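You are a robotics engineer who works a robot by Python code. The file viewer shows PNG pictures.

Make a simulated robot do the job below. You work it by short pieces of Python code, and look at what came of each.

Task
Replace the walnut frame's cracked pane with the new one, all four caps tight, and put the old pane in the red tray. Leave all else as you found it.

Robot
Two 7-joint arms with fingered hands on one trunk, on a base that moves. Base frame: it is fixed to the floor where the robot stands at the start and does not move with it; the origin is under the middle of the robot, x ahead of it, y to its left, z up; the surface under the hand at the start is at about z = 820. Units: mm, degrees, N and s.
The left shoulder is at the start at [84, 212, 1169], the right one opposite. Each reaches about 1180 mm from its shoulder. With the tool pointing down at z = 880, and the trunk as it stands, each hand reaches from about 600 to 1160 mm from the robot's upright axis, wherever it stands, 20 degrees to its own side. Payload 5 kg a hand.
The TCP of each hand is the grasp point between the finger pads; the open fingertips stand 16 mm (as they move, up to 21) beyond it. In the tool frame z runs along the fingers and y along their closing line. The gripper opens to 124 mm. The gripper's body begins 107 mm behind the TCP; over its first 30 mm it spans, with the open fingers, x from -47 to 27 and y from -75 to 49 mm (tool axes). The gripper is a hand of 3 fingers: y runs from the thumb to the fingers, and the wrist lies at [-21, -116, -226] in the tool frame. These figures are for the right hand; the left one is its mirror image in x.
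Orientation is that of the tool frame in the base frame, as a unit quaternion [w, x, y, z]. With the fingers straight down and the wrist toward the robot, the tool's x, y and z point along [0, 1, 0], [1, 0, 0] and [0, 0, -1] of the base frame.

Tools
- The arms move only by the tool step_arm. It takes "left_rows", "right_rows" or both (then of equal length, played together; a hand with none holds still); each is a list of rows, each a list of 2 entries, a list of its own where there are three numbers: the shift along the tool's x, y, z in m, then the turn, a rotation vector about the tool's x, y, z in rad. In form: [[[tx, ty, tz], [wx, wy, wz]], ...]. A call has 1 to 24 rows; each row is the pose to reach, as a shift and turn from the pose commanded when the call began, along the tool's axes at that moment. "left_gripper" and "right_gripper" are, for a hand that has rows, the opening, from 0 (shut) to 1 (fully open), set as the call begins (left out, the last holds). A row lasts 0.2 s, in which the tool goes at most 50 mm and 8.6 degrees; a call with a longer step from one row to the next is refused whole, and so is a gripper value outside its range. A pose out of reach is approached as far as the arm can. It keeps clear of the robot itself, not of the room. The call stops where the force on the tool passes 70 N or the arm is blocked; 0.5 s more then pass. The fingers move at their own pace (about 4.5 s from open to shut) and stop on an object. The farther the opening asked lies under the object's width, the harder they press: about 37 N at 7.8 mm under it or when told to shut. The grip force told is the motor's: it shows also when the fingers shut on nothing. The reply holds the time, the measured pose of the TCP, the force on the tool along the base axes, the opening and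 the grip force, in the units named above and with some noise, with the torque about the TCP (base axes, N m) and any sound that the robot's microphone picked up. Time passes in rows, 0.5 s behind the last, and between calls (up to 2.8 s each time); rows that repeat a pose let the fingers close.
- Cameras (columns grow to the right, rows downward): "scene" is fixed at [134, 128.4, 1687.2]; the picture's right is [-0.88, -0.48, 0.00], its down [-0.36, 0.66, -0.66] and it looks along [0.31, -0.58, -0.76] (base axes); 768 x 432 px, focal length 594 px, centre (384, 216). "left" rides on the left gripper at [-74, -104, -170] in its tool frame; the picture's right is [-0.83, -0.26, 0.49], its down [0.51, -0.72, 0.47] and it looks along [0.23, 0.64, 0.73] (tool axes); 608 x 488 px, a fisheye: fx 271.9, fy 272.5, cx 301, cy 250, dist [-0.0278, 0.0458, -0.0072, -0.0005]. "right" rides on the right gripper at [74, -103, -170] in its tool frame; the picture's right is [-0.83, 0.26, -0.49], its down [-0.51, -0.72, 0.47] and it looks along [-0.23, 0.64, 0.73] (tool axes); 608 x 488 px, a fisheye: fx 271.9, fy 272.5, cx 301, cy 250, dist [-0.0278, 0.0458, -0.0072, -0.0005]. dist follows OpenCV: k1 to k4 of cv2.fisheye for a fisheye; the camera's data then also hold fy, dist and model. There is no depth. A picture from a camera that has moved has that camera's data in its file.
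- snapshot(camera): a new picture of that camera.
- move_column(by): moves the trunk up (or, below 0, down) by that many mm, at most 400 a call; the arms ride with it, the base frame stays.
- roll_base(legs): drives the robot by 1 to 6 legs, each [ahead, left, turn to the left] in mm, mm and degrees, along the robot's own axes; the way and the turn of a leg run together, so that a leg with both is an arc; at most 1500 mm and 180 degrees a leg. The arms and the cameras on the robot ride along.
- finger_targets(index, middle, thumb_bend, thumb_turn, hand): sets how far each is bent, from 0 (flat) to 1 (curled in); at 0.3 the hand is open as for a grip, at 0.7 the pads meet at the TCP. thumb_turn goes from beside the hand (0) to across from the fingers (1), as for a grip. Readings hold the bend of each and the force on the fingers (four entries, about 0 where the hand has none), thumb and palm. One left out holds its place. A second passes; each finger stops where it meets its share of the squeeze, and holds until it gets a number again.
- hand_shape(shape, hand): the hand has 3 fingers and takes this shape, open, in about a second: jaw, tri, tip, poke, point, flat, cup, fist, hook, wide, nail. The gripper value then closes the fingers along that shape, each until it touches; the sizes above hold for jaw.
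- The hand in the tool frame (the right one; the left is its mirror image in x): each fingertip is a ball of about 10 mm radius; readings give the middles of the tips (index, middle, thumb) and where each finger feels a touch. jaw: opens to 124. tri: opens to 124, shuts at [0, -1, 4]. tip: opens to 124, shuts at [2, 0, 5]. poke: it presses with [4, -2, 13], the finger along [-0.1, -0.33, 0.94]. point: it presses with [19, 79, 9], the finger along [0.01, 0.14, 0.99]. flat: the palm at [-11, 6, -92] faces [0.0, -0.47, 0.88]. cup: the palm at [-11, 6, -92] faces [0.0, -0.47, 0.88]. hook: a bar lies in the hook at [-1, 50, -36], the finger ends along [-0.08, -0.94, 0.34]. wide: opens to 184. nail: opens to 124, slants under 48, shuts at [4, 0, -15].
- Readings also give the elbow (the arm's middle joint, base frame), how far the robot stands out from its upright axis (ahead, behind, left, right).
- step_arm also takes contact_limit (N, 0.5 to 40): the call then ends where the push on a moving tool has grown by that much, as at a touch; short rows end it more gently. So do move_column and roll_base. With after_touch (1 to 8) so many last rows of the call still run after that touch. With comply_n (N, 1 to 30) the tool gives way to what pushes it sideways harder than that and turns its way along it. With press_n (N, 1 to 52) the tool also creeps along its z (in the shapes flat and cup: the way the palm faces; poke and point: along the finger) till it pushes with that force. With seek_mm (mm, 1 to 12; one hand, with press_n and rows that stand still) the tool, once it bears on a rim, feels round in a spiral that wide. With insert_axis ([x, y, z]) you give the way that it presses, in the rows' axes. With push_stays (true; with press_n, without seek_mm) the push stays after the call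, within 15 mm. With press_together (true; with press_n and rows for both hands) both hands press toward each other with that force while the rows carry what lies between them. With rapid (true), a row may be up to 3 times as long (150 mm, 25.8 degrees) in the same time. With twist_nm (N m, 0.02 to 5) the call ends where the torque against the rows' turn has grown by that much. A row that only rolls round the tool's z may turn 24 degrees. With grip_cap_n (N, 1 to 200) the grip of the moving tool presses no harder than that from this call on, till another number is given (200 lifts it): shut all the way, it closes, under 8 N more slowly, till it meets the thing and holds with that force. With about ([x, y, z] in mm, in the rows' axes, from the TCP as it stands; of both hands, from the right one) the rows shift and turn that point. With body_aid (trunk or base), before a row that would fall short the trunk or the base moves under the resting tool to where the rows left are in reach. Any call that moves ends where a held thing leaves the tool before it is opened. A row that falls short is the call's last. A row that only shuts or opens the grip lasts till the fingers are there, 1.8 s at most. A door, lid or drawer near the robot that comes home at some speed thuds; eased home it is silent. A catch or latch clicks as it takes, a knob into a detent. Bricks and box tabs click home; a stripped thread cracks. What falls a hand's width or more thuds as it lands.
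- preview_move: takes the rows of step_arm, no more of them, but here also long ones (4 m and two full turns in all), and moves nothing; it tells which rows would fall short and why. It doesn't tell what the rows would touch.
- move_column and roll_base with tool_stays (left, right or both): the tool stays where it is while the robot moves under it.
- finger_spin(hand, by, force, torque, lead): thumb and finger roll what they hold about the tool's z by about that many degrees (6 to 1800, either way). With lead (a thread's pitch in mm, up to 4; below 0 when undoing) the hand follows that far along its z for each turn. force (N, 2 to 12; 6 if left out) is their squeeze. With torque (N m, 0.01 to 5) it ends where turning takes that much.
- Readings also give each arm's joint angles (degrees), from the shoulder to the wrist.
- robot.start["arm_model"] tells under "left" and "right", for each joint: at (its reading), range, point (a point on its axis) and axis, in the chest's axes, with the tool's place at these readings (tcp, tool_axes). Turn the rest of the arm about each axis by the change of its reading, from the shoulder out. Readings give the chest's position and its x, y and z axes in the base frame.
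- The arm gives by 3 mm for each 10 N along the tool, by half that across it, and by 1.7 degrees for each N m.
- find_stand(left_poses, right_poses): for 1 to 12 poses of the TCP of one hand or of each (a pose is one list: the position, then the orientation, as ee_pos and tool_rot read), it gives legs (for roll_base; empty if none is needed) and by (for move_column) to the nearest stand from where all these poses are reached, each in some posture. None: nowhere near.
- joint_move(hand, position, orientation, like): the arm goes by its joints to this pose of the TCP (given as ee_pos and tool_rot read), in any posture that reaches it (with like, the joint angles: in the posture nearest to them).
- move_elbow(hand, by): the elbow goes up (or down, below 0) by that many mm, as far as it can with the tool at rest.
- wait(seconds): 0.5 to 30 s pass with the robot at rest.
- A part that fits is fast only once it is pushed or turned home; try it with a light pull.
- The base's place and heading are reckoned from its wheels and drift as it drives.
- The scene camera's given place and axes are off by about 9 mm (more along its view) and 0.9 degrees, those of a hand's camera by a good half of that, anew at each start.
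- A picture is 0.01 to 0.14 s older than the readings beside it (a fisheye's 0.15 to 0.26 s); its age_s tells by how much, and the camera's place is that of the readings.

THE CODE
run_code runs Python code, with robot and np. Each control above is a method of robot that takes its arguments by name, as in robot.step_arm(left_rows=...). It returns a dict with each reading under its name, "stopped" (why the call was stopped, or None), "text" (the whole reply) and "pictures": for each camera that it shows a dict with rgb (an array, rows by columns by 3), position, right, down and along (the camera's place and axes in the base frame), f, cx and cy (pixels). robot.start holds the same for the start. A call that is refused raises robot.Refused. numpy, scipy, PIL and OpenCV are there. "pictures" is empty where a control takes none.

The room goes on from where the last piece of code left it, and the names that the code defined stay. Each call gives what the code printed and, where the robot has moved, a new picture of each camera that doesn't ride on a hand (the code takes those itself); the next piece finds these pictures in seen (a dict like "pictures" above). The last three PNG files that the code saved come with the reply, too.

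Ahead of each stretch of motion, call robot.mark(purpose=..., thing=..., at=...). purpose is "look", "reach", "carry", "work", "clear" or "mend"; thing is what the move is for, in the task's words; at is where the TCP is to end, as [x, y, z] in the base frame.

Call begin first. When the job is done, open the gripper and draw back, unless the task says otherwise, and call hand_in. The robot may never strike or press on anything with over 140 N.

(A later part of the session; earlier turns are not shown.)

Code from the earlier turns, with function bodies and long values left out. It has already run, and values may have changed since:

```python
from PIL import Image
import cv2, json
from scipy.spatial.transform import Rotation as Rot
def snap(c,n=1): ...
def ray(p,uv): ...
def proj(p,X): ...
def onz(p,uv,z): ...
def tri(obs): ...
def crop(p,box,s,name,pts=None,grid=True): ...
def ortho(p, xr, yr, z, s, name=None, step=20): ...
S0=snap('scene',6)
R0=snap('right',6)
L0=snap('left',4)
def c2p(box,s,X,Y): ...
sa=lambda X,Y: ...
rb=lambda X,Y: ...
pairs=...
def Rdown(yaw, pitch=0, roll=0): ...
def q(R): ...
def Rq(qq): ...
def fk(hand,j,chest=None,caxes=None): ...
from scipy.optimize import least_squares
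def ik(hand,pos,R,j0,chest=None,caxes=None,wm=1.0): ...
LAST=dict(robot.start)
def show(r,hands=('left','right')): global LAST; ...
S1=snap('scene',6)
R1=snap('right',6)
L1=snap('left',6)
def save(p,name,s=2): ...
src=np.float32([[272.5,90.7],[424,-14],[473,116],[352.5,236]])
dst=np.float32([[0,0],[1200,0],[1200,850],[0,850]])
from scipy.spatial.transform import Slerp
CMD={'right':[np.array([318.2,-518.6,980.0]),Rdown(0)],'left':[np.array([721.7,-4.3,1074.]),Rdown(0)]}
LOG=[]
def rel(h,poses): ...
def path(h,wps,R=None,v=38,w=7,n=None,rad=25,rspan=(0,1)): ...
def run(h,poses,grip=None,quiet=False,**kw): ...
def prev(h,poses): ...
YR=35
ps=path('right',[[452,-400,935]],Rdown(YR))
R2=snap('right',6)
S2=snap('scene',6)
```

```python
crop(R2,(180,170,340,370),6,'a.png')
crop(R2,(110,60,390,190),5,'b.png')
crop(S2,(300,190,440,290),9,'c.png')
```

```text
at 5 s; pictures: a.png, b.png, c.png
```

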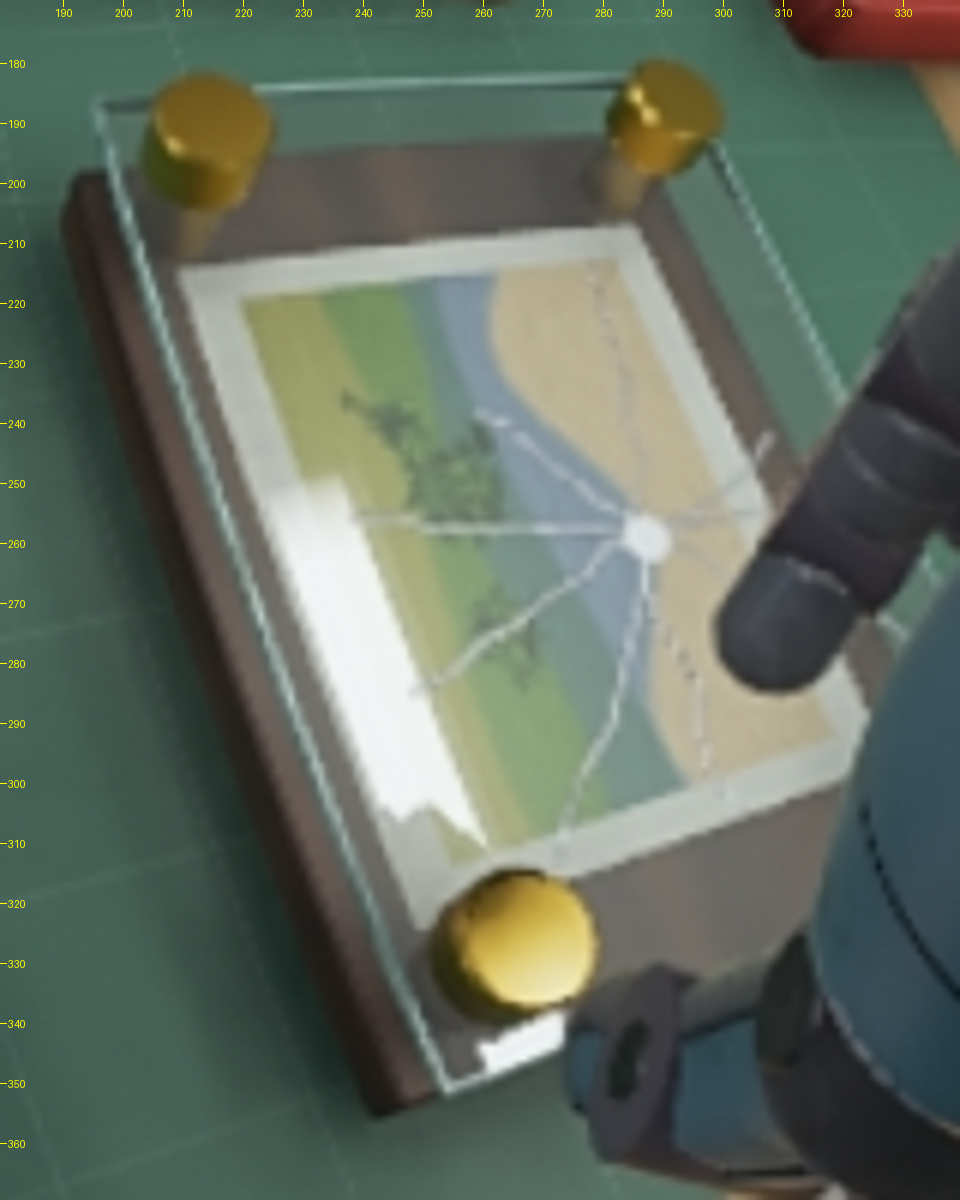

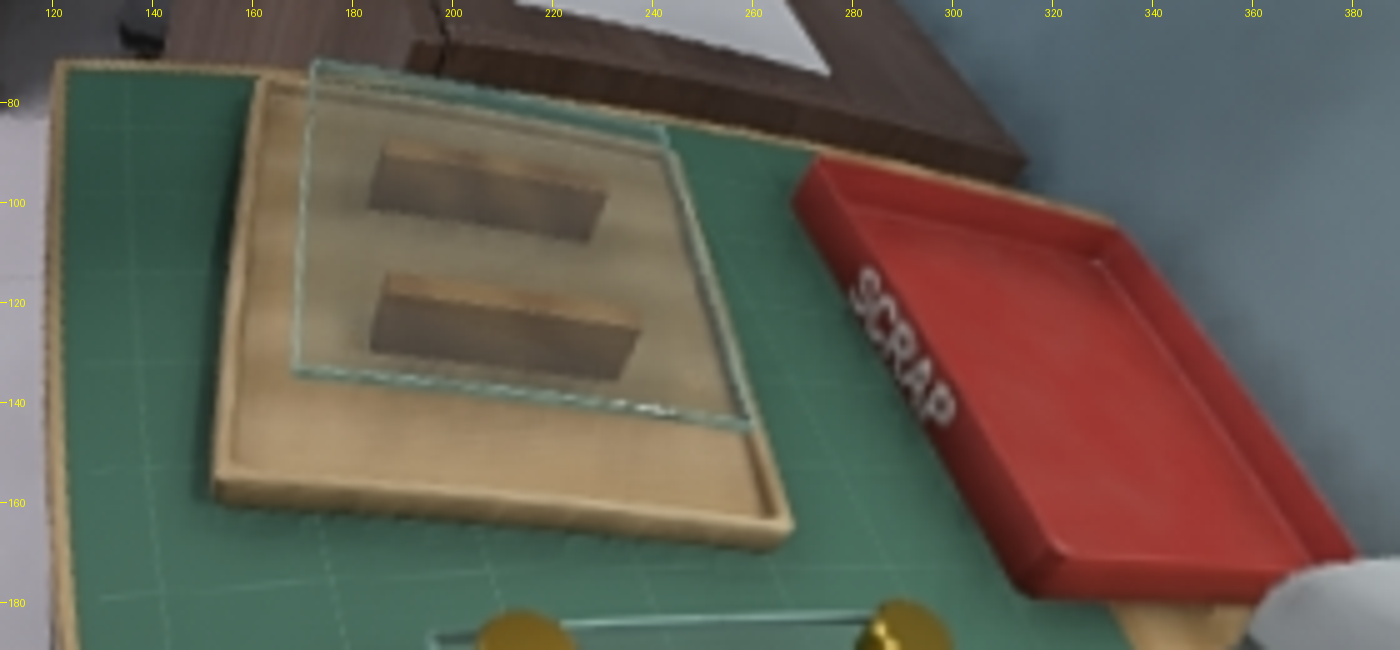

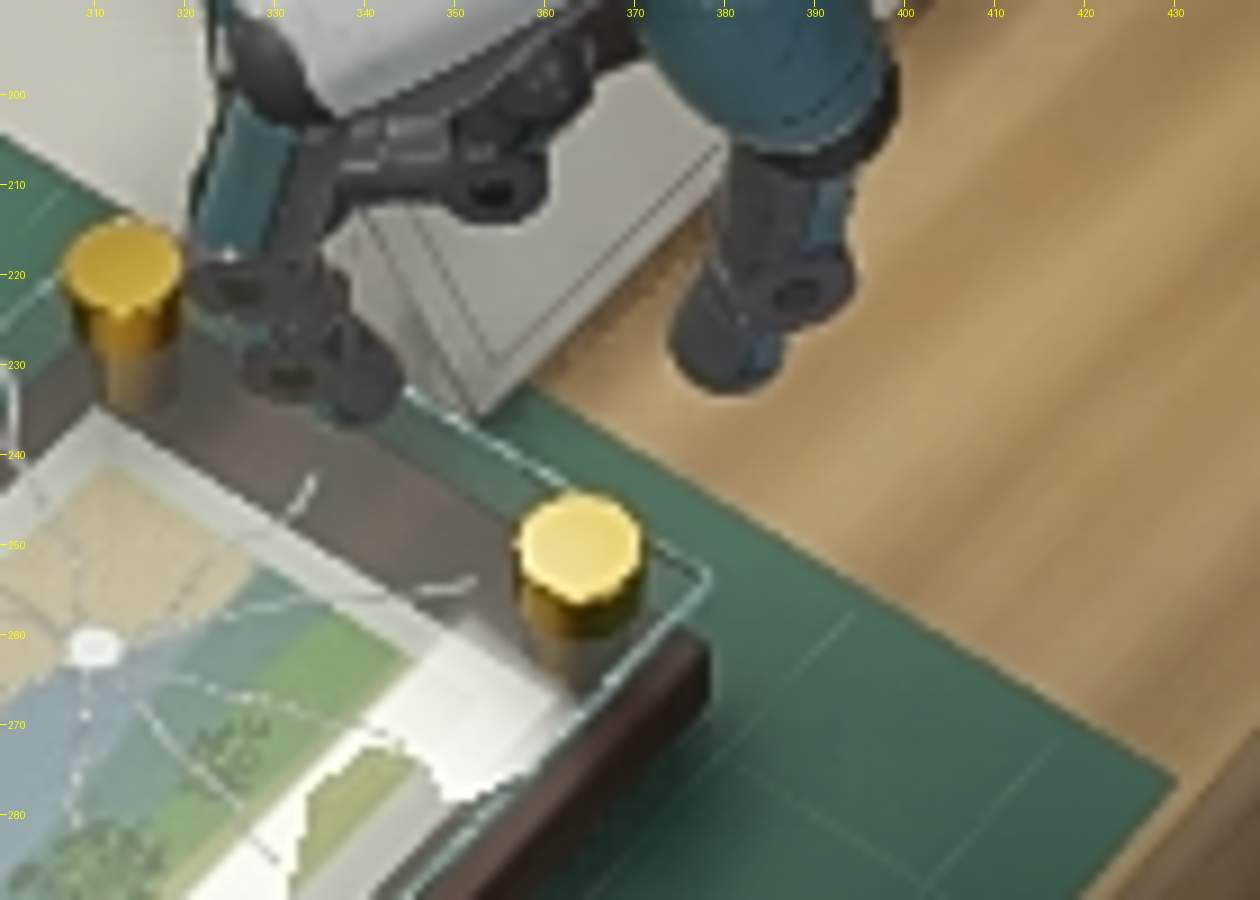

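```python
def camR(p): 
    M=np.array([p['right'],p['down'],p['along']]).T; U,_,Vt=np.linalg.svd(M); return U@Vt
R0['rd']=dict(robot.start);L0['rd']=dict(robot.start)
R1['rd']={'right_ee_pos':[317.4,-518.8,979.1],'right_tool_rot':[-0.001,.707,.707,0]}
L1['rd']={'left_ee_pos':[721.5,-3.6,1074.2],'left_tool_rot':[0,.707,.707,-0.001]}
VIEWS={'S':('scene',S0),'R0':('right',R0),'R1':('right',R1),'R2':('right',R2),'L0':('left',L0),'L1':('left',L1)}
def nominal():
    global MOUNT
    MOUNT={}
    for h in ['left','right']:
        ts=[];Rs=[]
        for k,(c,p) in VIEWS.items():
            if c==h:
                Rt=Rq(p['rd'][h+'_tool_rot']);Rs.append(Rt.T@camR(p)); ts.append(camR(p).T@(p['position']-np.array(p['rd'][h+'_ee_pos'])))
        Rm=Rot.from_matrix(Rs).mean().as_matrix(); MOUNT[h]=(Rm@np.mean(ts,0),Rm)
nominal();print(MOUNT)
r1=lambda X,Y:c2p((110,100),7,X,Y); l1=lambda X,Y:c2p((300,170),4,X,Y); r2=lambda X,Y:c2p((180,170),6,X,Y); r2b=lambda X,Y:c2p((110,60),5,X,Y); s2=lambda X,Y:c2p((300,190),9,X,Y)
sb=lambda X,Y:c2p((40,300),5,X,Y); r0b=lambda X,Y:c2p((0,60),8,X,Y); r0c=lambda X,Y:c2p((235,160),7,X,Y); x2=lambda X,Y:c2p((0,0),2,X,Y)
OBS=[]
def add(v,d,sig=0.4):
    for k,uv in d.items(): OBS.append((v,k,np.array(uv,float),sig))
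add('S',{k:a for k,(a,b) in pairs.items() if k!='baseNRtop'});add('R0',{k:b for k,(a,b) in pairs.items() if k!='baseNRtop'})
add('S',{'paneFL':sa(86,648),'matNR':s2(1179,780),'newFR':sb(801,175),'newFL':sb(192,618),'holeFR':sb(780,248),'holeNR':sb(999,501)})
add('S',{'matFR':x2(555,365),'cardT':c2p((265,0),5,40,456),'tabNR':x2(1096,286)},0.8)
add('R0',{'paneFR':rb(1187,585),'picNL':rb(238,521),'newFR':r0b(757,564),'newNR':r0b(55,884),'newFL':r0b(467,152)})
add('R0',{'matNR':x2(293,803),'cardT':x2(735,192),'cardBR':x2(835,850)},0.8)
add('R1',{'capFL':r1(548,115),'capFR':r1(1040,482),'capNR':r1(743,733),'capNL':r1(195,281),'paneNR':r1(738,882),'paneNL':r1(83,319),'paneFR':r1(1113,531),'chip':r1(685,442),'card':r1(989,845),'picFL':r1(553,235),'picFR':r1(960,548)})
add('R1',{'matNR':x2(393,603),'cardT':x2(744,151),'cardBR':x2(845,713),'tabNR':x2(826,884),'newFR':x2(299,197),'newNR':x2(155,240),'newFL':x2(220,118)},0.8)
add('R2',{'capFL':r2(671,104),'capNL':r2(213,122),'capNR':r2(526,937),'paneNR':r2(447,1092),'paneNL':r2(97,103),'chip':r2(647,538),'picFL':r2(636,226),'picNL':r2(177,269),'newFR':r2b(752,423),'newNR':r2b(294,370),'newFL':r2b(665,128),'newNL':r2b(314,61),'matNL':r2b(67,71)})
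add('R2',{'matNR':x2(374,839)},0.8)
add('L1',{'capFL':l1(1095,678),'paneFL':l1(1016,658),'newFR':l1(799,821),'newFL':l1(235,913),'holeFR':l1(757,885),'holeNR':l1(786,1221),'matFL':l1(53,657)})
add('L0',{'matFL':x2(675,817)},0.8)
# fingertip observations: (view seeing, view giving tool pose, tool point, uv, sigma_mm)
TIPS=[('S','R2',[1.0,28.4,4.0],s2(355,379),1.0),('S','R2',[0.1,-33.2,3.4],s2(726,338),1.0),('R2','R2',[1.0,28.4,4.0],r2(778,630),0.5),
('R0','R0',[9,70.9,4.7],r0c(541,553),0.8),('R0','R0',[-16.4,72.5,5.7],r0c(683,642),0.8)]
ZG={'cap':'zcap','pane':'zpane','chip':'zpane','pic':'zpic','mat':'zmat','new':'znew','hole':'znew','grid':'zmat','stud':'zstud'}
def zgroup(k):
    for a,b in ZG.items():
        if k.startswith(a): return b
EXTRA=[]
def BA(verbose=True):
    global CAL,PT,CV,TOOL
    names=sorted({o[1] for o in OBS}); idx={};x0=[]
    def reg(n,v): idx[n]=slice(len(x0),len(x0)+len(v)); x0.extend(v)
    for c in ['scene','left','right']: reg(c,[0.]*6)
    reg('odo',[0.]*3)
    for v,(c,p) in VIEWS.items():
        if c!='scene': reg('v'+v,[0.]*6)
    zi={'zcap':878,'zpane':862,'zpic':840,'zmat':822,'znew':858,'zstud':870}
    for n in names:
        ob=[(VIEWS[o[0]][1],o[2]) for o in OBS if o[1]==n]; g=zgroup(n)
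        if g:
            if g not in idx: reg(g,[zi[g]])
            reg(n,list(onz(*ob[0],zi[g])[:2]))
        else: reg(n,list(tri(ob)[0]))
    def unpack(x):
        pts={n:(np.r_[x[idx[n]],x[idx[zgroup(n)]]] if zgroup(n) else x[idx[n]]) for n in names}
        cams={};tools={}
        for v,(c,p) in VIEWS.items():
            d=x[idx[c]]
            if c=='scene': pos=p['position']+d[:3];R=camR(p)@Rot.from_rotvec(np.radians(d[3:])).as_matrix()
            else:
                tm,Rm=MOUNT[c];Rt=camR(p)@Rm.T;pt=p['position']-Rt@tm
                if 'tp' in p: pt,Rt=p['tp']
                e=x[idx['v'+v]];pt=pt+e[:3];Rt=Rot.from_rotvec(np.radians(e[3:])).as_matrix()@Rt
                if v in('R0','L0'):
                    o=x[idx['odo']];Ro=Rot.from_euler('z',o[2],degrees=True).as_matrix();pt=Ro@pt+[o[0],o[1],0];Rt=Ro@Rt
                tools[v]=(pt,Rt);pos=pt+Rt@(tm+d[:3]);R=Rt@Rm@Rot.from_rotvec(np.radians(d[3:])).as_matrix()
            cams[v]=dict(p,position=pos,right=R[:,0],down=R[:,1],along=R[:,2])
        return pts,cams,tools
    def f(x):
        pts,cams,tools=unpack(x);r=[]
        for v,n,uv,s in OBS: r.extend((proj(cams[v],pts[n])-uv)/s)
        for v,vt,tp,uv,s in TIPS:
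            X=tools[vt][0]+tools[vt][1]@np.array(tp); r.extend((proj(cams[v],X)-uv)*np.linalg.norm(X-cams[v]['position'])/cams[v]['f']/s)
        r.extend(x[idx['scene']]/[7,7,7,.6,.6,.6])
        for c in['left','right']: r.extend(x[idx[c]]/[3.5,3.5,3.5,.35,.35,.35])
        r.extend(x[idx['odo']]/[2,1.5,.15])
        for v,(c,p) in VIEWS.items():
            if c!='scene': r.extend(x[idx['v'+v]]/np.array([.6,.6,.6,.1,.1,.1])/(0.6 if 'tp' in p else 1))
        for g in EXTRA: r.extend(g(pts))
        return np.array(r)
    s=least_squares(f,np.array(x0),loss='soft_l1',f_scale=2,x_scale='jac'); x=s.x
    sd=np.sqrt(np.diag(np.linalg.pinv(s.jac.T@s.jac)))
    PT,CV,TOOL=unpack(x);CAL={c:x[idx[c]] for c in ['scene','left','right']}
    if verbose:
        for n in idx:
            if not n.startswith('grid'): print(n,x[idx[n]],'+-',sd[idx[n]])
        r=f(x);print('cost',s.cost,len(r)-len(x))
        for i,o in enumerate(OBS):
            if np.abs(r[2*i:2*i+2]).max()>2: print('  res',o[0],o[1],r[2*i:2*i+2]*o[3])
        print('tips',r[2*len(OBS):2*len(OBS)+2*len(TIPS)])
BA()
for a,b in [('capFL','capFR'),('capNL','capNR'),('capFL','capNL'),('capFR','capNR'),('paneFL','paneFR'),('paneNL','paneNR'),('paneFL','paneNL'),('paneFR','paneNR'),('newFL','newFR'),('newFR','newNR'),('holeFR','holeNR')]:
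    d=PT[a]-PT[b];print(a,b,round(np.linalg.norm(d),2),round(np.degrees(np.arctan2(d[1],d[0])),2))
```

```text
{'left': (array([ -74.19, -105.04, -168.95]), array([[-0.83,  0.51,  0.23],
       [-0.26, -0.72,  0.64],
       [ 0.49,  0.47,  0.73]])), 'right': (array([  73.13, -103.22, -170.32]), array([[-0.83, -0.51, -0.23],
       [ 0.26, -0.72,  0.64],
       [-0.49,  0.47,  0.73]]))}
scene [  2.03 -10.78  -7.92  -0.74   0.61   0.73] +- [4.21 4.48 4.48 0.25 0.26 0.2 ]
left [-2.72 -0.14 -4.24 -0.02  0.17 -0.11] +- [2.49 2.38 1.93 0.28 0.28 0.25]
right [-1.74 -5.87 -4.61  0.34 -0.07 -0.01] +- [1.04 1.09 1.32 0.19 0.17 0.17]
odo [-0.52 -0.07 -0.08] +- [0.99 0.97 0.09]
vR0 [-0.14 -0.02 -0.95 -0.03  0.07  0.  ] +- [0.57 0.55 0.66 0.08 0.1  0.08]
vR1 [ 0.12 -0.16  1.1   0.07 -0.13 -0.03] +- [0.54 0.53 0.71 0.09 0.11 0.08]
vR2 [ 0.    0.33 -0.12 -0.03  0.02  0.03] +- [0.53 0.56 0.53 0.09 0.09 0.08]
vL0 [ 0.09  0.01  0.01  0.   -0.01 -0.  ] +- [0.58 0.58 0.6  0.1  0.1  0.1 ]
vL1 [-0.09 -0.08  0.09 -0.01  0.02  0.01] +- [0.58 0.58 0.59 0.1  0.1  0.1 ]
zcap [877.6] +- [1.72]
capFL [ 581.78 -258.6 ] +- [1.73 1.18]
capFR [ 555.18 -419.31] +- [1.73 0.88]
capNL [ 470.4  -240.05] +- [1.36 1.11]
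capNR [ 443.28 -400.99] +- [1.29 0.7 ]
card [ 497.77 -453.93  825.22] +- [1.72 0.89 2.3 ]
cardBR [ 428.27 -868.32  824.02] +- [3.63 7.91 6.31]
cardT [ 646.77 -479.83 1084.43] +- [2.87 1.31 1.6 ]
zpane [864.71] +- [1.76]
chip [ 517.8  -346.49] +- [1.52 0.83]
znew [857.57] +- [2.]
holeFR [ 588.61 -131.03] +- [1.87 1.66]
holeNR [481.52 -96.2 ] +- [1.61 1.69]
zmat [819.77] +- [2.33]
matFL [804.08  84.98] +- [3.21 3.15]
matFR [ 700.82 -507.79] +- [3.26 2.82]
matNL [436.08 149.17] +- [2.32 5.05]
matNR [ 335.55 -442.57] +- [1.24 0.99]
newFL [661.6   35.31] +- [2.34 2.51]
newFR [ 599.52 -153.31] +- [1.87 1.58]
newNL [519.16  81.05] +- [2.27 3.45]
newNR [ 457.68 -109.17] +- [1.54 1.87]
paneFL [ 603.27 -244.13] +- [1.86 1.36]
paneFR [ 569.26 -439.71] +- [1.9  0.94]
paneNL [ 456.07 -219.82] +- [1.33 1.19]
paneNR [ 422.8  -415.52] +- [1.26 0.72]
zpic [843.81] +- [1.96]
picFL [ 582.1  -269.76] +- [1.81 1.16]
picFR [ 558.47 -409.36] +- [1.78 0.9 ]
picNL [ 466.56 -250.51] +- [1.41 1.21]
tabNR [ 255.19 -858.99  827.18] +- [ 6.21 49.49 40.84]
cost 38.68204386431818 103
tips [ 2.81 -0.86 -2.76 -0.72 -1.39  2.01  0.21 -1.22  0.85 -1.22]
capFL capFR 162.89 80.6
capNL capNR 163.2 80.43
capFL capNL 112.91 -9.45
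capFR capNR 113.39 -9.3
paneFL paneFR 198.52 80.14
paneNL paneNR 198.51 80.35
paneFL paneNL 149.19 -9.37
paneFR paneNR 148.45 -9.38
newFL newFR 198.58 71.78
newFR newNR 148.55 -17.29
holeFR holeNR 112.61 -18.02
at 5 s; pictures: none, as the robot has not moved
```

```python
def resync(h,r,keepxy=False):
    p=np.array(r[h+'_ee_pos'],float)
    if keepxy: CMD[h][0][2]=p[2]
    else: CMD[h][0]=p
CMD['right'][0]+=np.array([-0.8,-0.1,0])
Rr=Rdown(YR)
ps=[(np.array(p,float),Rr) for p in [[449,-400.2,928],[446.5,-400.3,919],[444.8,-400.3,910],[444.5,-400.3,901],[444.5,-400.3,893],[444.5,-400.3,887]]+[[444.5,-400.3,z] for z in np.arange(884,873.5,-1.0)]]
r=run('right',ps,contact_limit=2.0)
R3=snap('right',6);S3=snap('scene',6);R3['rd']=dict(LAST)
crop(R3,(190,170,350,370),6,'a.png');crop(S3,(300,200,440,300),9,'c.png')
```

```text
t: 9.0 | right_ee_pos: [444.7, -398.5, 881.3] | right_tool_rot: [0.001, 0.46, 0.888, 0.003] | right_contact_force: [-0.3, -0.3, 1.6] | right_torque: [0.03, -0.06, 0.0] | right_gripper_width: 47.1 | right_grasp_force: 0.0 | right_shape: tip | right_bend: [0.53, 0.93, 0.53, 1.0] | right_finger forces: [2.0, 0.1, 0.0, 0.0, 0.1, 0.0] | right_fingertips: [[0.5, 34.8, 4.6], [-13.5, -5.0, -57.0], [-0.3, -35.7, 4.1]] | right_touch: [[4.1, 37.2, 17.2], -, -] | right_joint angles: [9.2, 133.5, -15.4, 122.7, 26.8, 6.9, 77.6] | right_elbow: [100.9, -566.5, 1454.6] | right joints allow a turn about the tool's z of: [160.0, -360.0] | robot x, y, heading: [-141.3, 0.5, -0.1] | chest position: [-74.6, 0.3, 1179.5] | stopped in row 14 (right hand): the force on the tool changed by as much as was asked; the commanded pose now lies on the row's line, as far along as the tool got

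  meas-cmd [0.2 1.8 7.3] [ 0.25 -0.26  0.23] stopped: stopped in row 14 (right hand): the force on the tool changed by as much as was asked; the commanded pose now lies on the row's line, as far along as the tool got
at 9 s; pictures: scene, a.png, c.png
```

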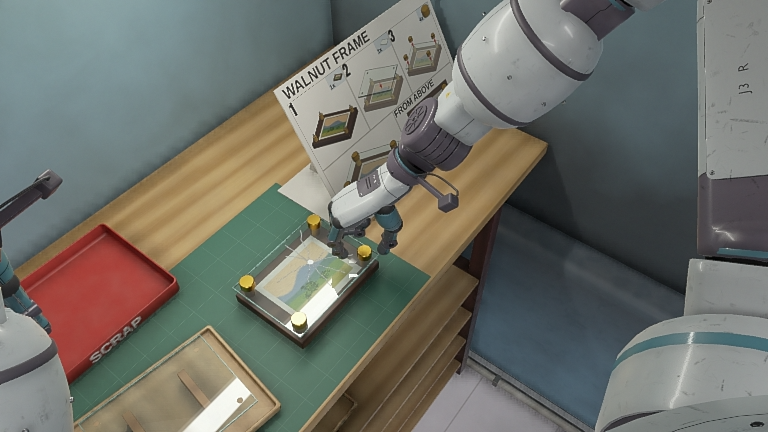

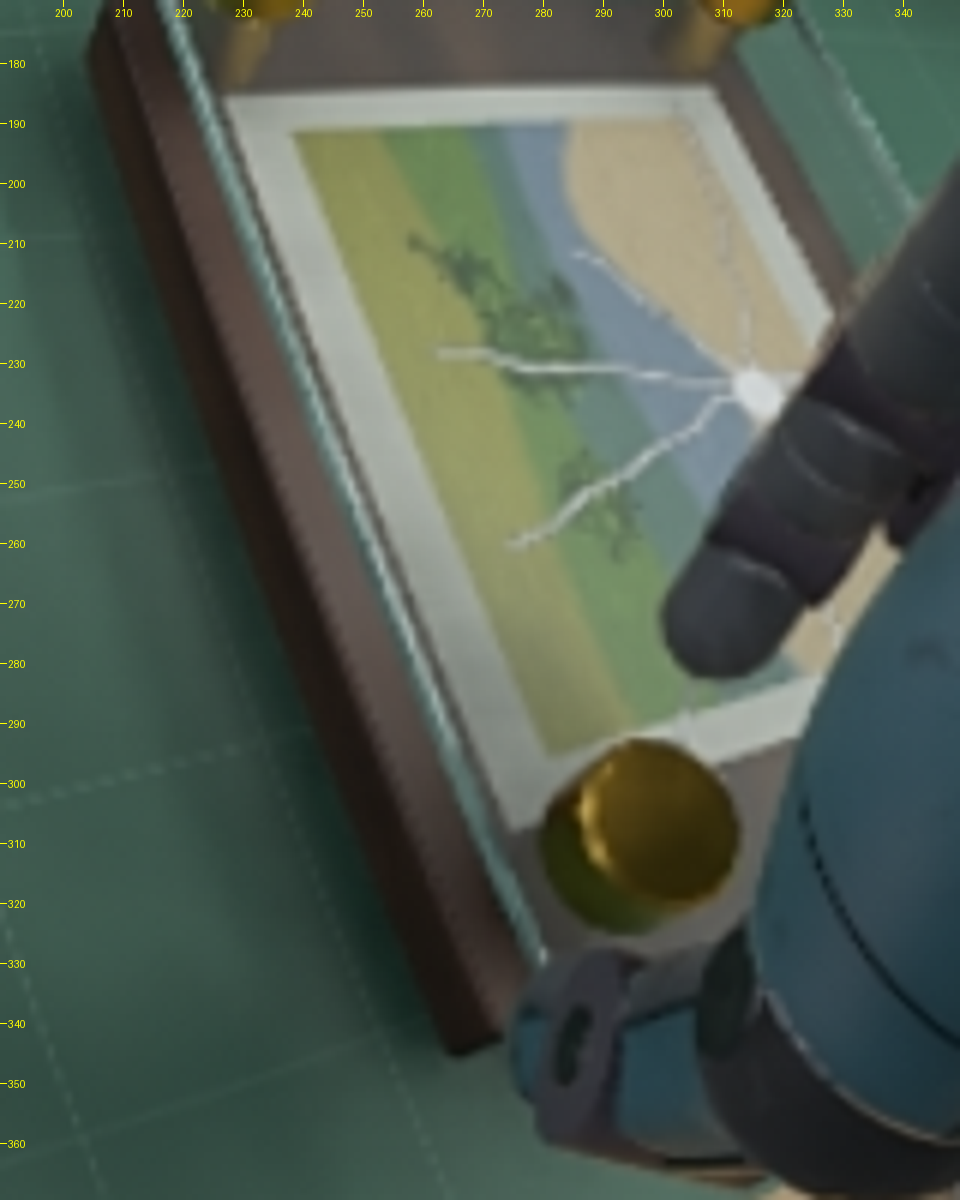

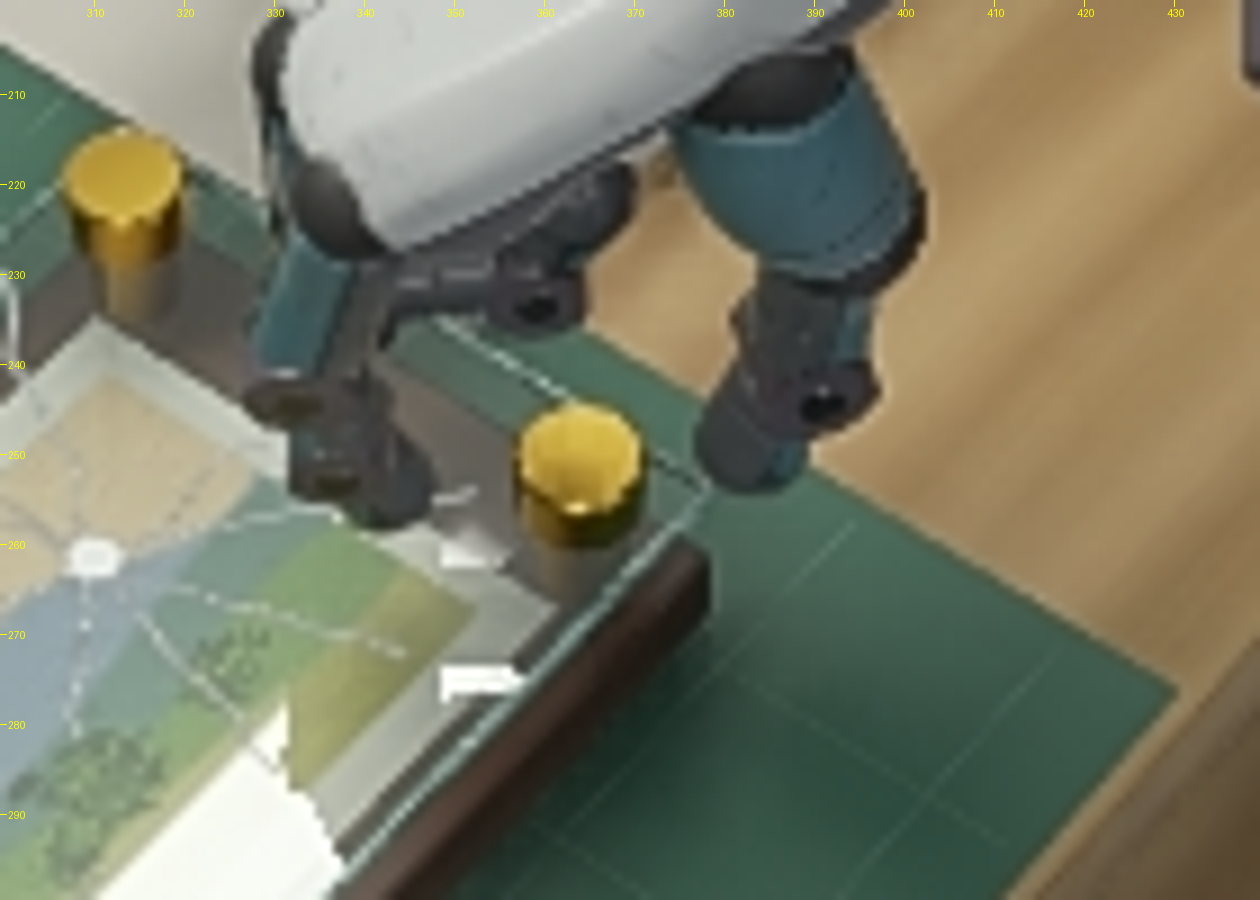

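```python
CMD['right'][0]=np.array([444.5,-399.8,880.8])
r3=lambda X,Y:c2p((190,170),6,X,Y); s3=lambda X,Y:c2p((300,200),9,X,Y)
VIEWS['R3']=('right',R3);nominal()
add('R3',{'capNR':r3(659,823),'chip':r3(759,393),'picFL':r3(712,85),'picNL':r3(224,96),'picNR':r3(511,834)})
add('S',{'picNR':s3(556,607)})
TIPS=[('S','R3',[0.5,34.8,4.6],s3(384,483),1.0),('S','R3',[-0.3,-35.7,4.1],s3(751,441),1.0),('R3','R3',[0.5,34.8,4.6],r3(725,615),0.8),
('R0','R0',[9,70.9,4.7],r0c(543,550),1),('R0','R0',[-16.4,72.5,5.7],r0c(685,639),1)]
EXTRA=[lambda P:[(P['chip'][2]-864.1)/0.8]]
BA()
def dims():
  for a,b in [('capFL','capFR'),('capNL','capNR'),('capFL','capNL'),('capFR','capNR'),('paneFL','paneFR'),('paneNL','paneNR'),('paneFL','paneNL'),('paneFR','paneNR'),('newFL','newFR'),('newFR','newNR'),('holeFR','holeNR')]:
    d=PT[a]-PT[b];print(a,b,round(np.linalg.norm(d),2),round(np.degrees(np.arctan2(d[1],d[0])),2))
dims()
print('cap in tool',TOOL['R3'][1].T@(PT['capNR']-TOOL['R3'][0]))
crop(R3,(120,40,400,200),5,'a.png',[proj(CV['R3'],X) for X in PT.values()])
```

```text
scene [ 2.53 -8.42 -8.32 -0.67  0.66  0.64] +- [4.21 4.25 4.33 0.25 0.25 0.19]
left [-1.86  0.11 -3.6  -0.03  0.14 -0.14] +- [2.3  2.21 1.84 0.28 0.27 0.25]
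right [-1.92 -3.64 -5.22  0.18 -0.28 -0.1 ] +- [0.96 0.91 1.16 0.18 0.16 0.16]
odo [-0.74  0.14 -0.09] +- [0.94 0.96 0.08]
vR0 [-0.17  0.01 -1.32 -0.05  0.07  0.  ] +- [0.58 0.55 0.73 0.09 0.1  0.08]
vR1 [-0.19 -0.23  1.14  0.06 -0.14 -0.02] +- [0.53 0.53 0.72 0.09 0.11 0.08]
vR2 [-0.44 -0.14 -0.12 -0.    0.02  0.02] +- [0.51 0.45 0.49 0.09 0.09 0.08]
vL0 [ 0.11  0.01  0.02  0.   -0.01 -0.01] +- [0.59 0.58 0.6  0.1  0.1  0.1 ]
vL1 [-0.1  -0.07  0.08 -0.02  0.02  0.01] +- [0.58 0.57 0.59 0.1  0.1  0.1 ]
vR3 [ 0.96  0.49  0.15 -0.02  0.03  0.03] +- [0.59 0.45 0.48 0.1  0.1  0.09]
zcap [876.78] +- [0.81]
capFL [ 582.27 -257.85] +- [1.19 0.98]
capFR [ 555.87 -418.78] +- [1.11 0.81]
capNL [ 471.02 -239.24] +- [0.99 0.92]
capNR [ 444.   -400.49] +- [0.83 0.62]
card [ 498.25 -453.46  824.65] +- [1.23 0.8  1.55]
cardBR [ 429.22 -867.56  823.81] +- [3.37 7.73 6.15]
cardT [ 648.16 -479.31 1083.35] +- [2.33 1.28 1.36]
zpane [864.09] +- [0.68]
chip [ 518.38 -345.93] +- [0.94 0.71]
znew [856.42] +- [1.08]
holeFR [ 588.99 -130.16] +- [1.42 1.33]
holeNR [481.77 -95.38] +- [1.34 1.36]
zmat [819.31] +- [1.74]
matFL [804.2  86. ] +- [2.69 2.51]
matFR [ 701.46 -507.18] +- [2.77 2.8 ]
matNL [435.58 149.34] +- [2.22 4.79]
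matNR [ 335.95 -442.34] +- [1.  0.9]
newFL [661.8   36.42] +- [1.93 1.94]
newFR [ 599.95 -152.43] +- [1.39 1.25]
newNL [519.2  82.2] +- [2.1  3.06]
newNR [ 458.19 -107.66] +- [1.29 1.57]
paneFL [ 603.7 -243.2] +- [1.3  1.15]
paneFR [ 569.68 -439.15] +- [1.23 0.88]
paneNL [ 456.51 -219.07] +- [0.99 0.99]
paneNR [ 423.53 -415.14] +- [0.81 0.64]
zpic [842.84] +- [0.98]
picFL [ 582.72 -268.98] +- [1.25 0.97]
picFR [ 559.11 -408.82] +- [1.15 0.83]
picNL [ 467.16 -249.66] +- [1.02 1.  ]
picNR [ 443.42 -389.67] +- [0.94 0.71]
tabNR [ 256.77 -864.93  822.52] +- [ 6.53 53.33 44.07]
cost 32.014745544507306 114
tips [-0.04 -0.04  1.09 -0.46 -0.37 -0.6  -0.2   0.01  0.4   0.08]
capFL capFR 163.08 80.68
capNL capNR 163.5 80.49
capFL capNL 112.79 -9.5
capFR capNR 113.36 -9.28
paneFL paneFR 198.88 80.15
paneNL paneNR 198.82 80.45
paneFL paneNL 149.15 -9.31
paneFR paneNR 148.11 -9.33
newFL newFR 198.72 71.86
newFR newNR 148.66 -17.53
holeFR holeNR 112.72 -17.97
cap in tool [-0.07 -2.01  3.93]
at 9 s; pictures: a.png
```

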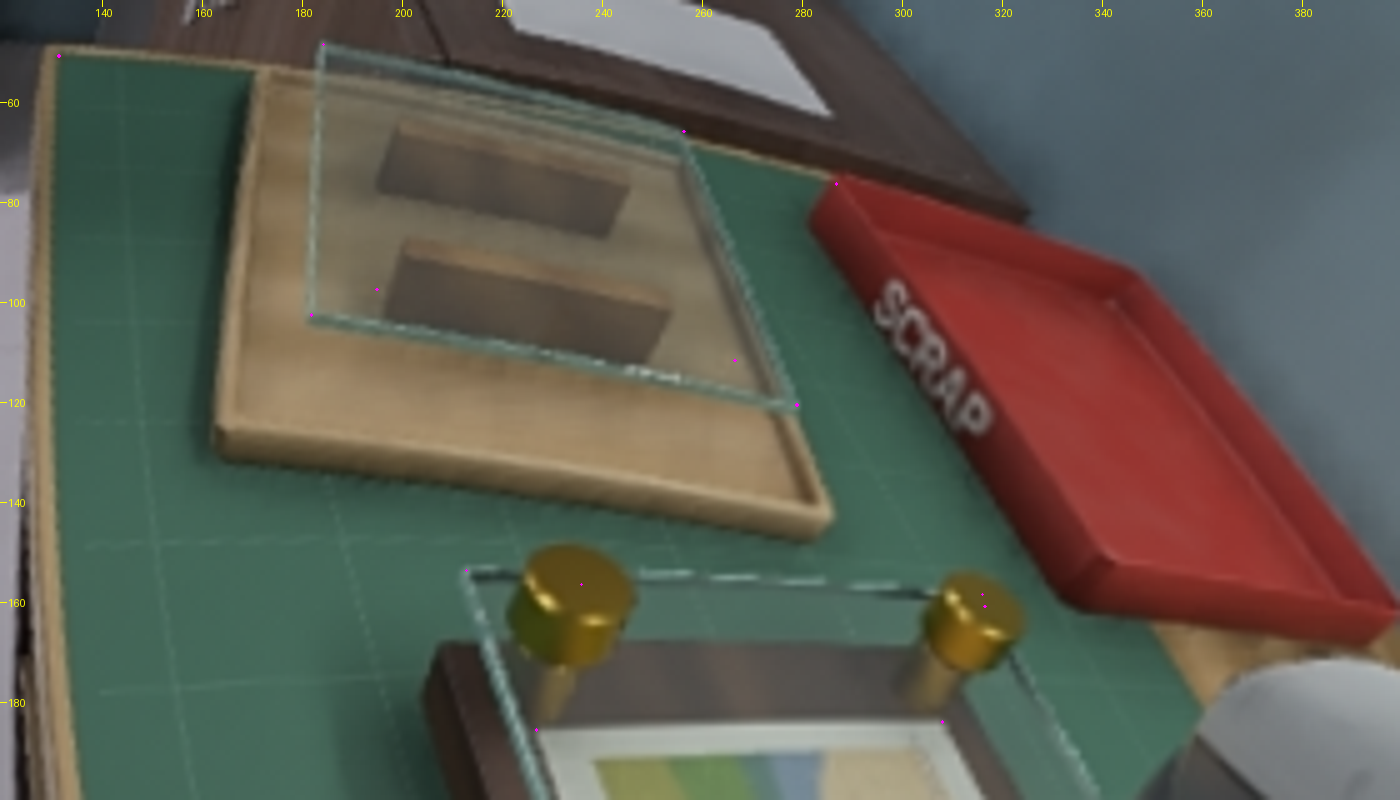

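```python
p=CMD['right'][0]+Rr@np.array([-0.7,-1.4,0])
r=run('right',[(p,Rr)]*5,grip=0,grip_cap_n=6)
R4=snap('right',6);S4=snap('scene',6);R4['rd']=dict(LAST)
crop(R4,(240,250,350,370),9,'a.png');crop(S4,(300,200,440,300),9,'c.png')
```

```text
t: 10.5 | right_ee_pos: [445.6, -400.8, 882.0] | right_tool_rot: [0.002, 0.46, 0.888, 0.004] | right_contact_force: [2.8, 1.8, 4.4] | right_mean force: [1.3, 0.77, 3.63] | right_torque: [0.09, -0.07, 0.01] | right_gripper_width: 15.2 | right_grasp_force: 6.1 | right_shape: tip | right_bend: [0.62, 0.93, 0.63, 1.0] | right_finger forces: [8.0, 0.0, 0.0, 0.0, 3.2, 0.1] | right_fingertips: [[1.7, 17.7, 6.6], [-13.0, -5.1, -57.8], [0.1, -23.0, 4.7]] | right_touch: [[2.8, 15.5, 10.5], -, [0.8, -14.1, 4.5]] | right_joint angles: [9.5, 133.4, -15.6, 122.7, 26.8, 7.1, 77.5] | right_elbow: [97.2, -564.2, 1450.3] | right joints allow a turn about the tool's z of: [160.0, -360.0] | robot x, y, heading: [-141.3, 0.5, -0.1] | chest position: [-74.4, 0.6, 1179.5]

  meas-cmd [1.85 0.38 1.2 ] [ 0.3  -0.41  0.23] stopped: None
at 10 s; pictures: scene, a.png, c.png
```

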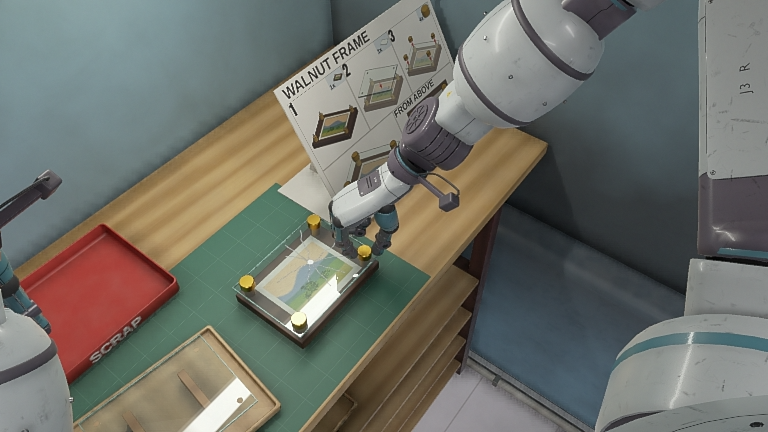

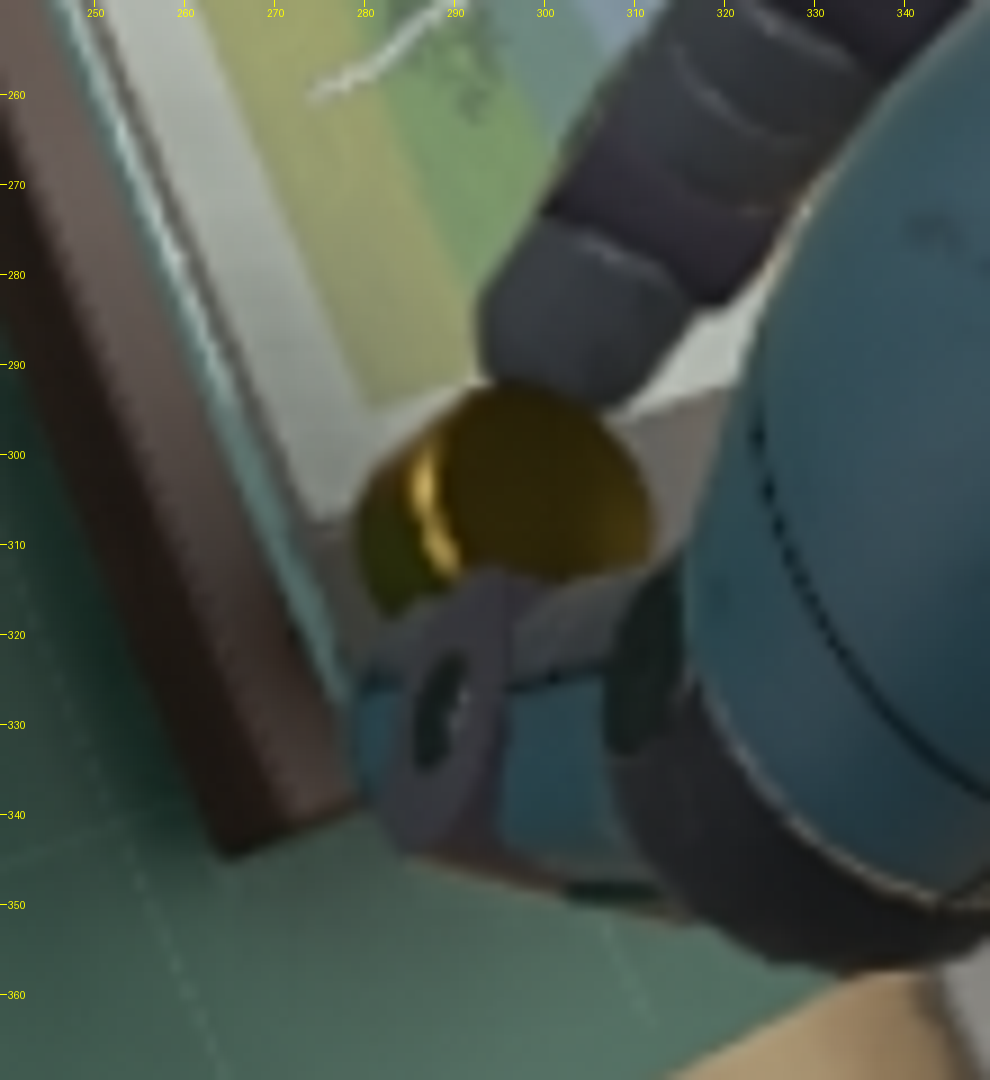

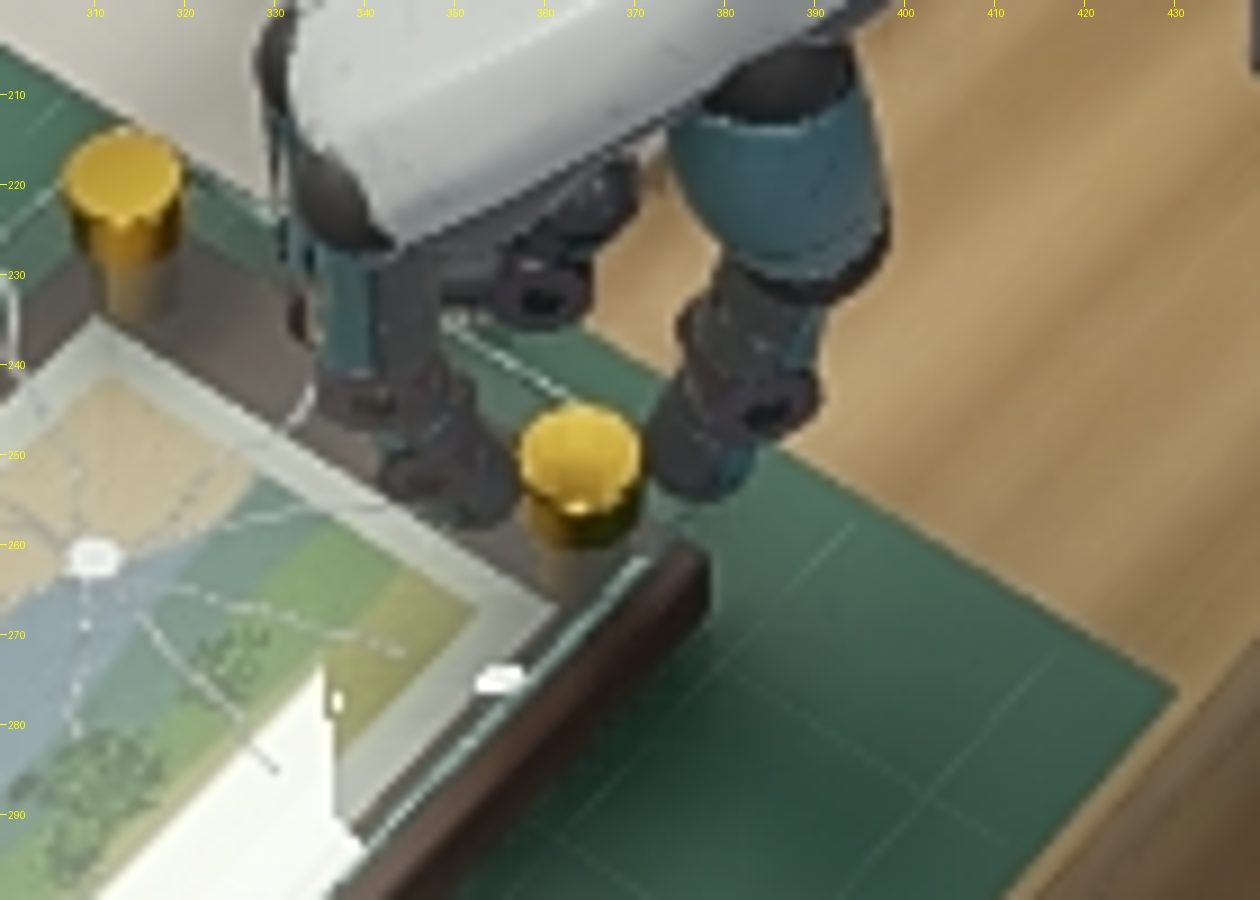

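```python
robot.mark(purpose='work',thing='near right cap',at=[443,-401,883])
r=show(robot.finger_spin(hand='right',by=-90,force=8,lead=-1.0),('right',))
R5=snap('right',4);S5=snap('scene',6);R5['rd']=dict(LAST)
def framecheck(S,name='c.png',box=(220,195,400,355),s=6):
    crop(S,box,s,name,[proj(CV['S'],X) for k,X in PT.items()])
crop(R5,(240,250,350,370),7,'a.png');framecheck(S5)
```

```text
t: 17.0 | right_ee_pos: [443.1, -397.9, 881.1] | right_tool_rot: [-0.002, -0.301, 0.954, 0.003] | right_contact_force: [1.0, -0.6, 0.0] | right_mean force: [-0.88, -0.3, 0.33] | right_torque: [0.0, 0.04, 0.0] | right_gripper_width: 24.0 | right_grasp_force: 0.1 | right_shape: tip | right_bend: [0.61, 0.95, 0.62, 1.0] | right_finger forces: [0.0, 0.0, 0.0, 0.0, 1.1, 0.1] | right_fingertips: [[1.6, 22.9, 4.7], [-12.6, -2.7, -61.7], [0.2, -25.3, 4.5]] | right_touch: [-, -, [0.8, -14.5, 3.4]] | right_joint angles: [-10.2, 140.1, 1.7, 99.7, -9.9, 64.9, 42.8] | right_elbow: [215.1, -516.7, 1418.4] | robot x, y, heading: [-141.3, 0.5, -0.1] | chest position: [-74.3, 0.1, 1179.5] | fingers rolled: -90.0 | strokes: 2
at 17 s; pictures: scene, a.png, c.png
```

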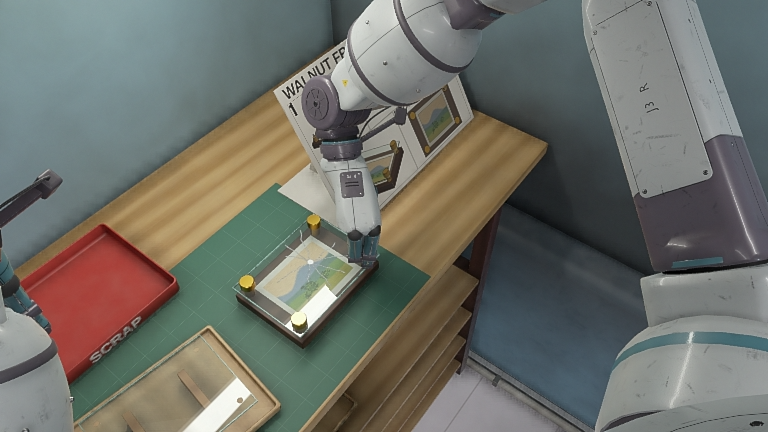

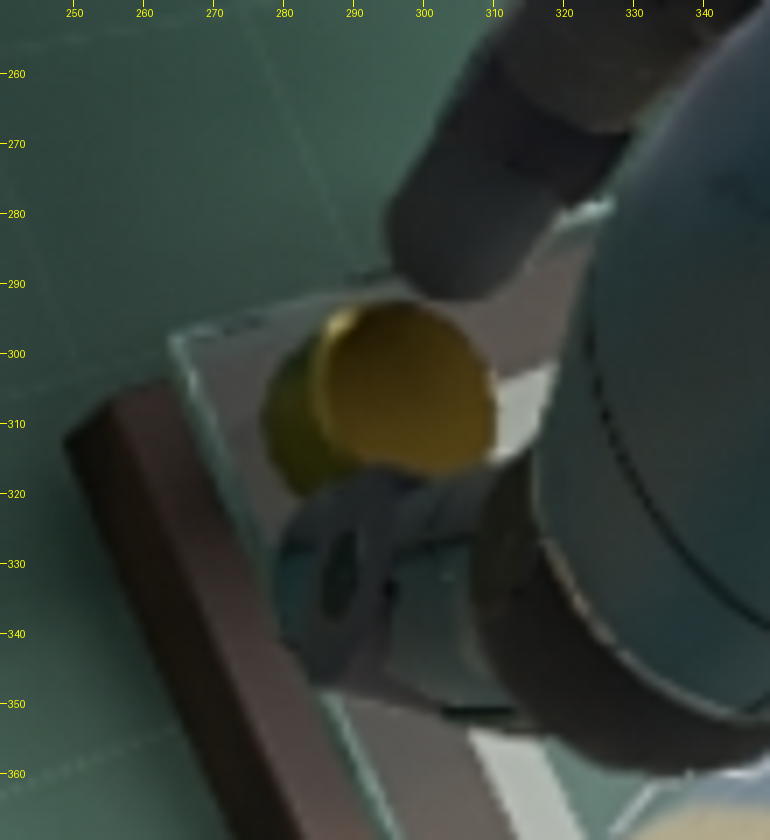

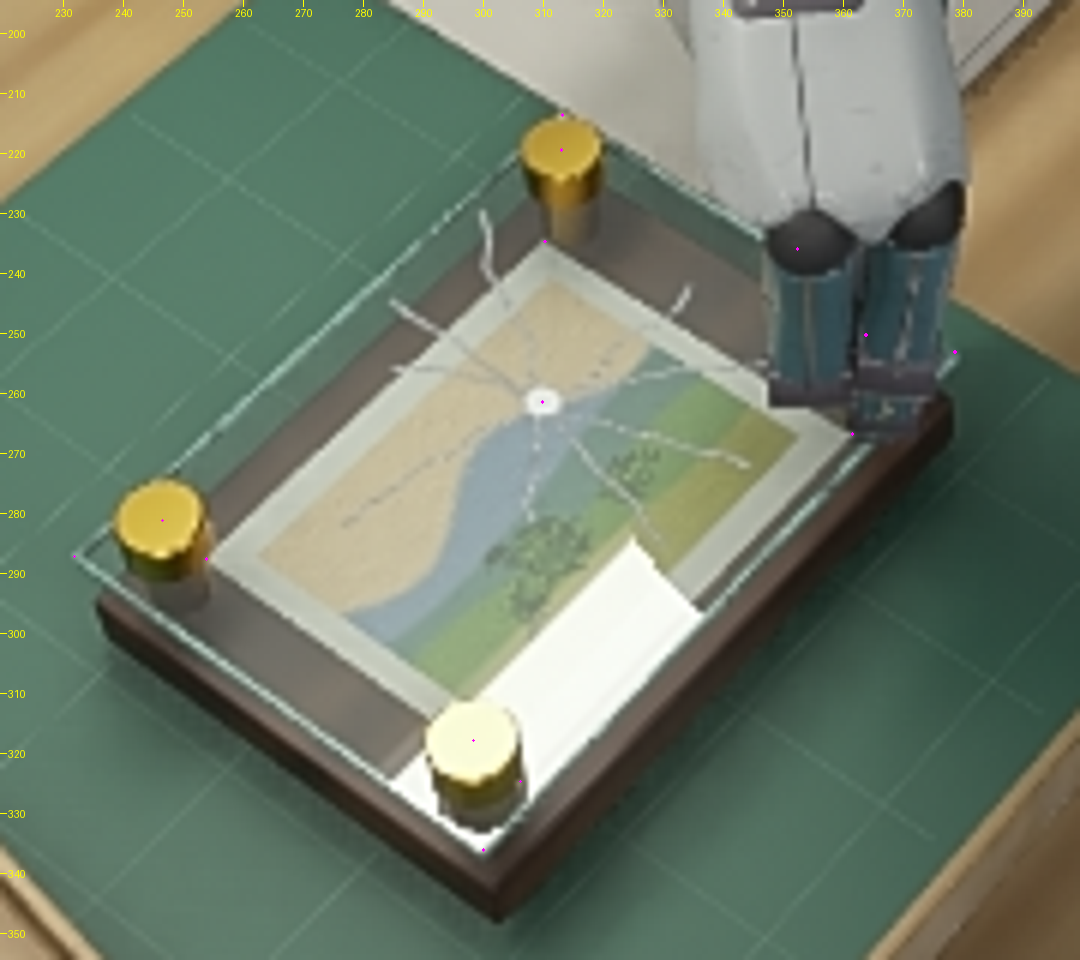

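```python
crop(S5,(265,0,485,240),4,'c.png',[proj(CV['S'],X) for k,X in PT.items()])
def cam_now(h,p,tp=None):
    tm,Rm=MOUNT[h];Rt=camR(p)@Rm.T;pt=p['position']-Rt@tm
    if tp is not None: pt,Rt=tp
    d=CAL[h];pos=pt+Rt@(tm+d[:3]);R=Rt@Rm@Rot.from_rotvec(np.radians(d[3:])).as_matrix()
    return dict(p,position=pos,right=R[:,0],down=R[:,1],along=R[:,2],tool=(pt,Rt))
c5=cam_now('right',R5)
crop(R5,(60,100,480,488),3,'a.png',[proj(c5,X) for X in PT.values()])
crop(R5,(240,170,450,370),6,'b.png',[proj(c5,X) for X in PT.values()])
print(c5['tool'])
```

```text
(array([ 443.6 , -399.13,  880.86]), array([[-0.82, -0.57, -0.  ],
       [-0.57,  0.82,  0.  ],
       [ 0.  ,  0.01, -1.  ]]))
at 17 s; pictures: c.png, a.png, b.png
```

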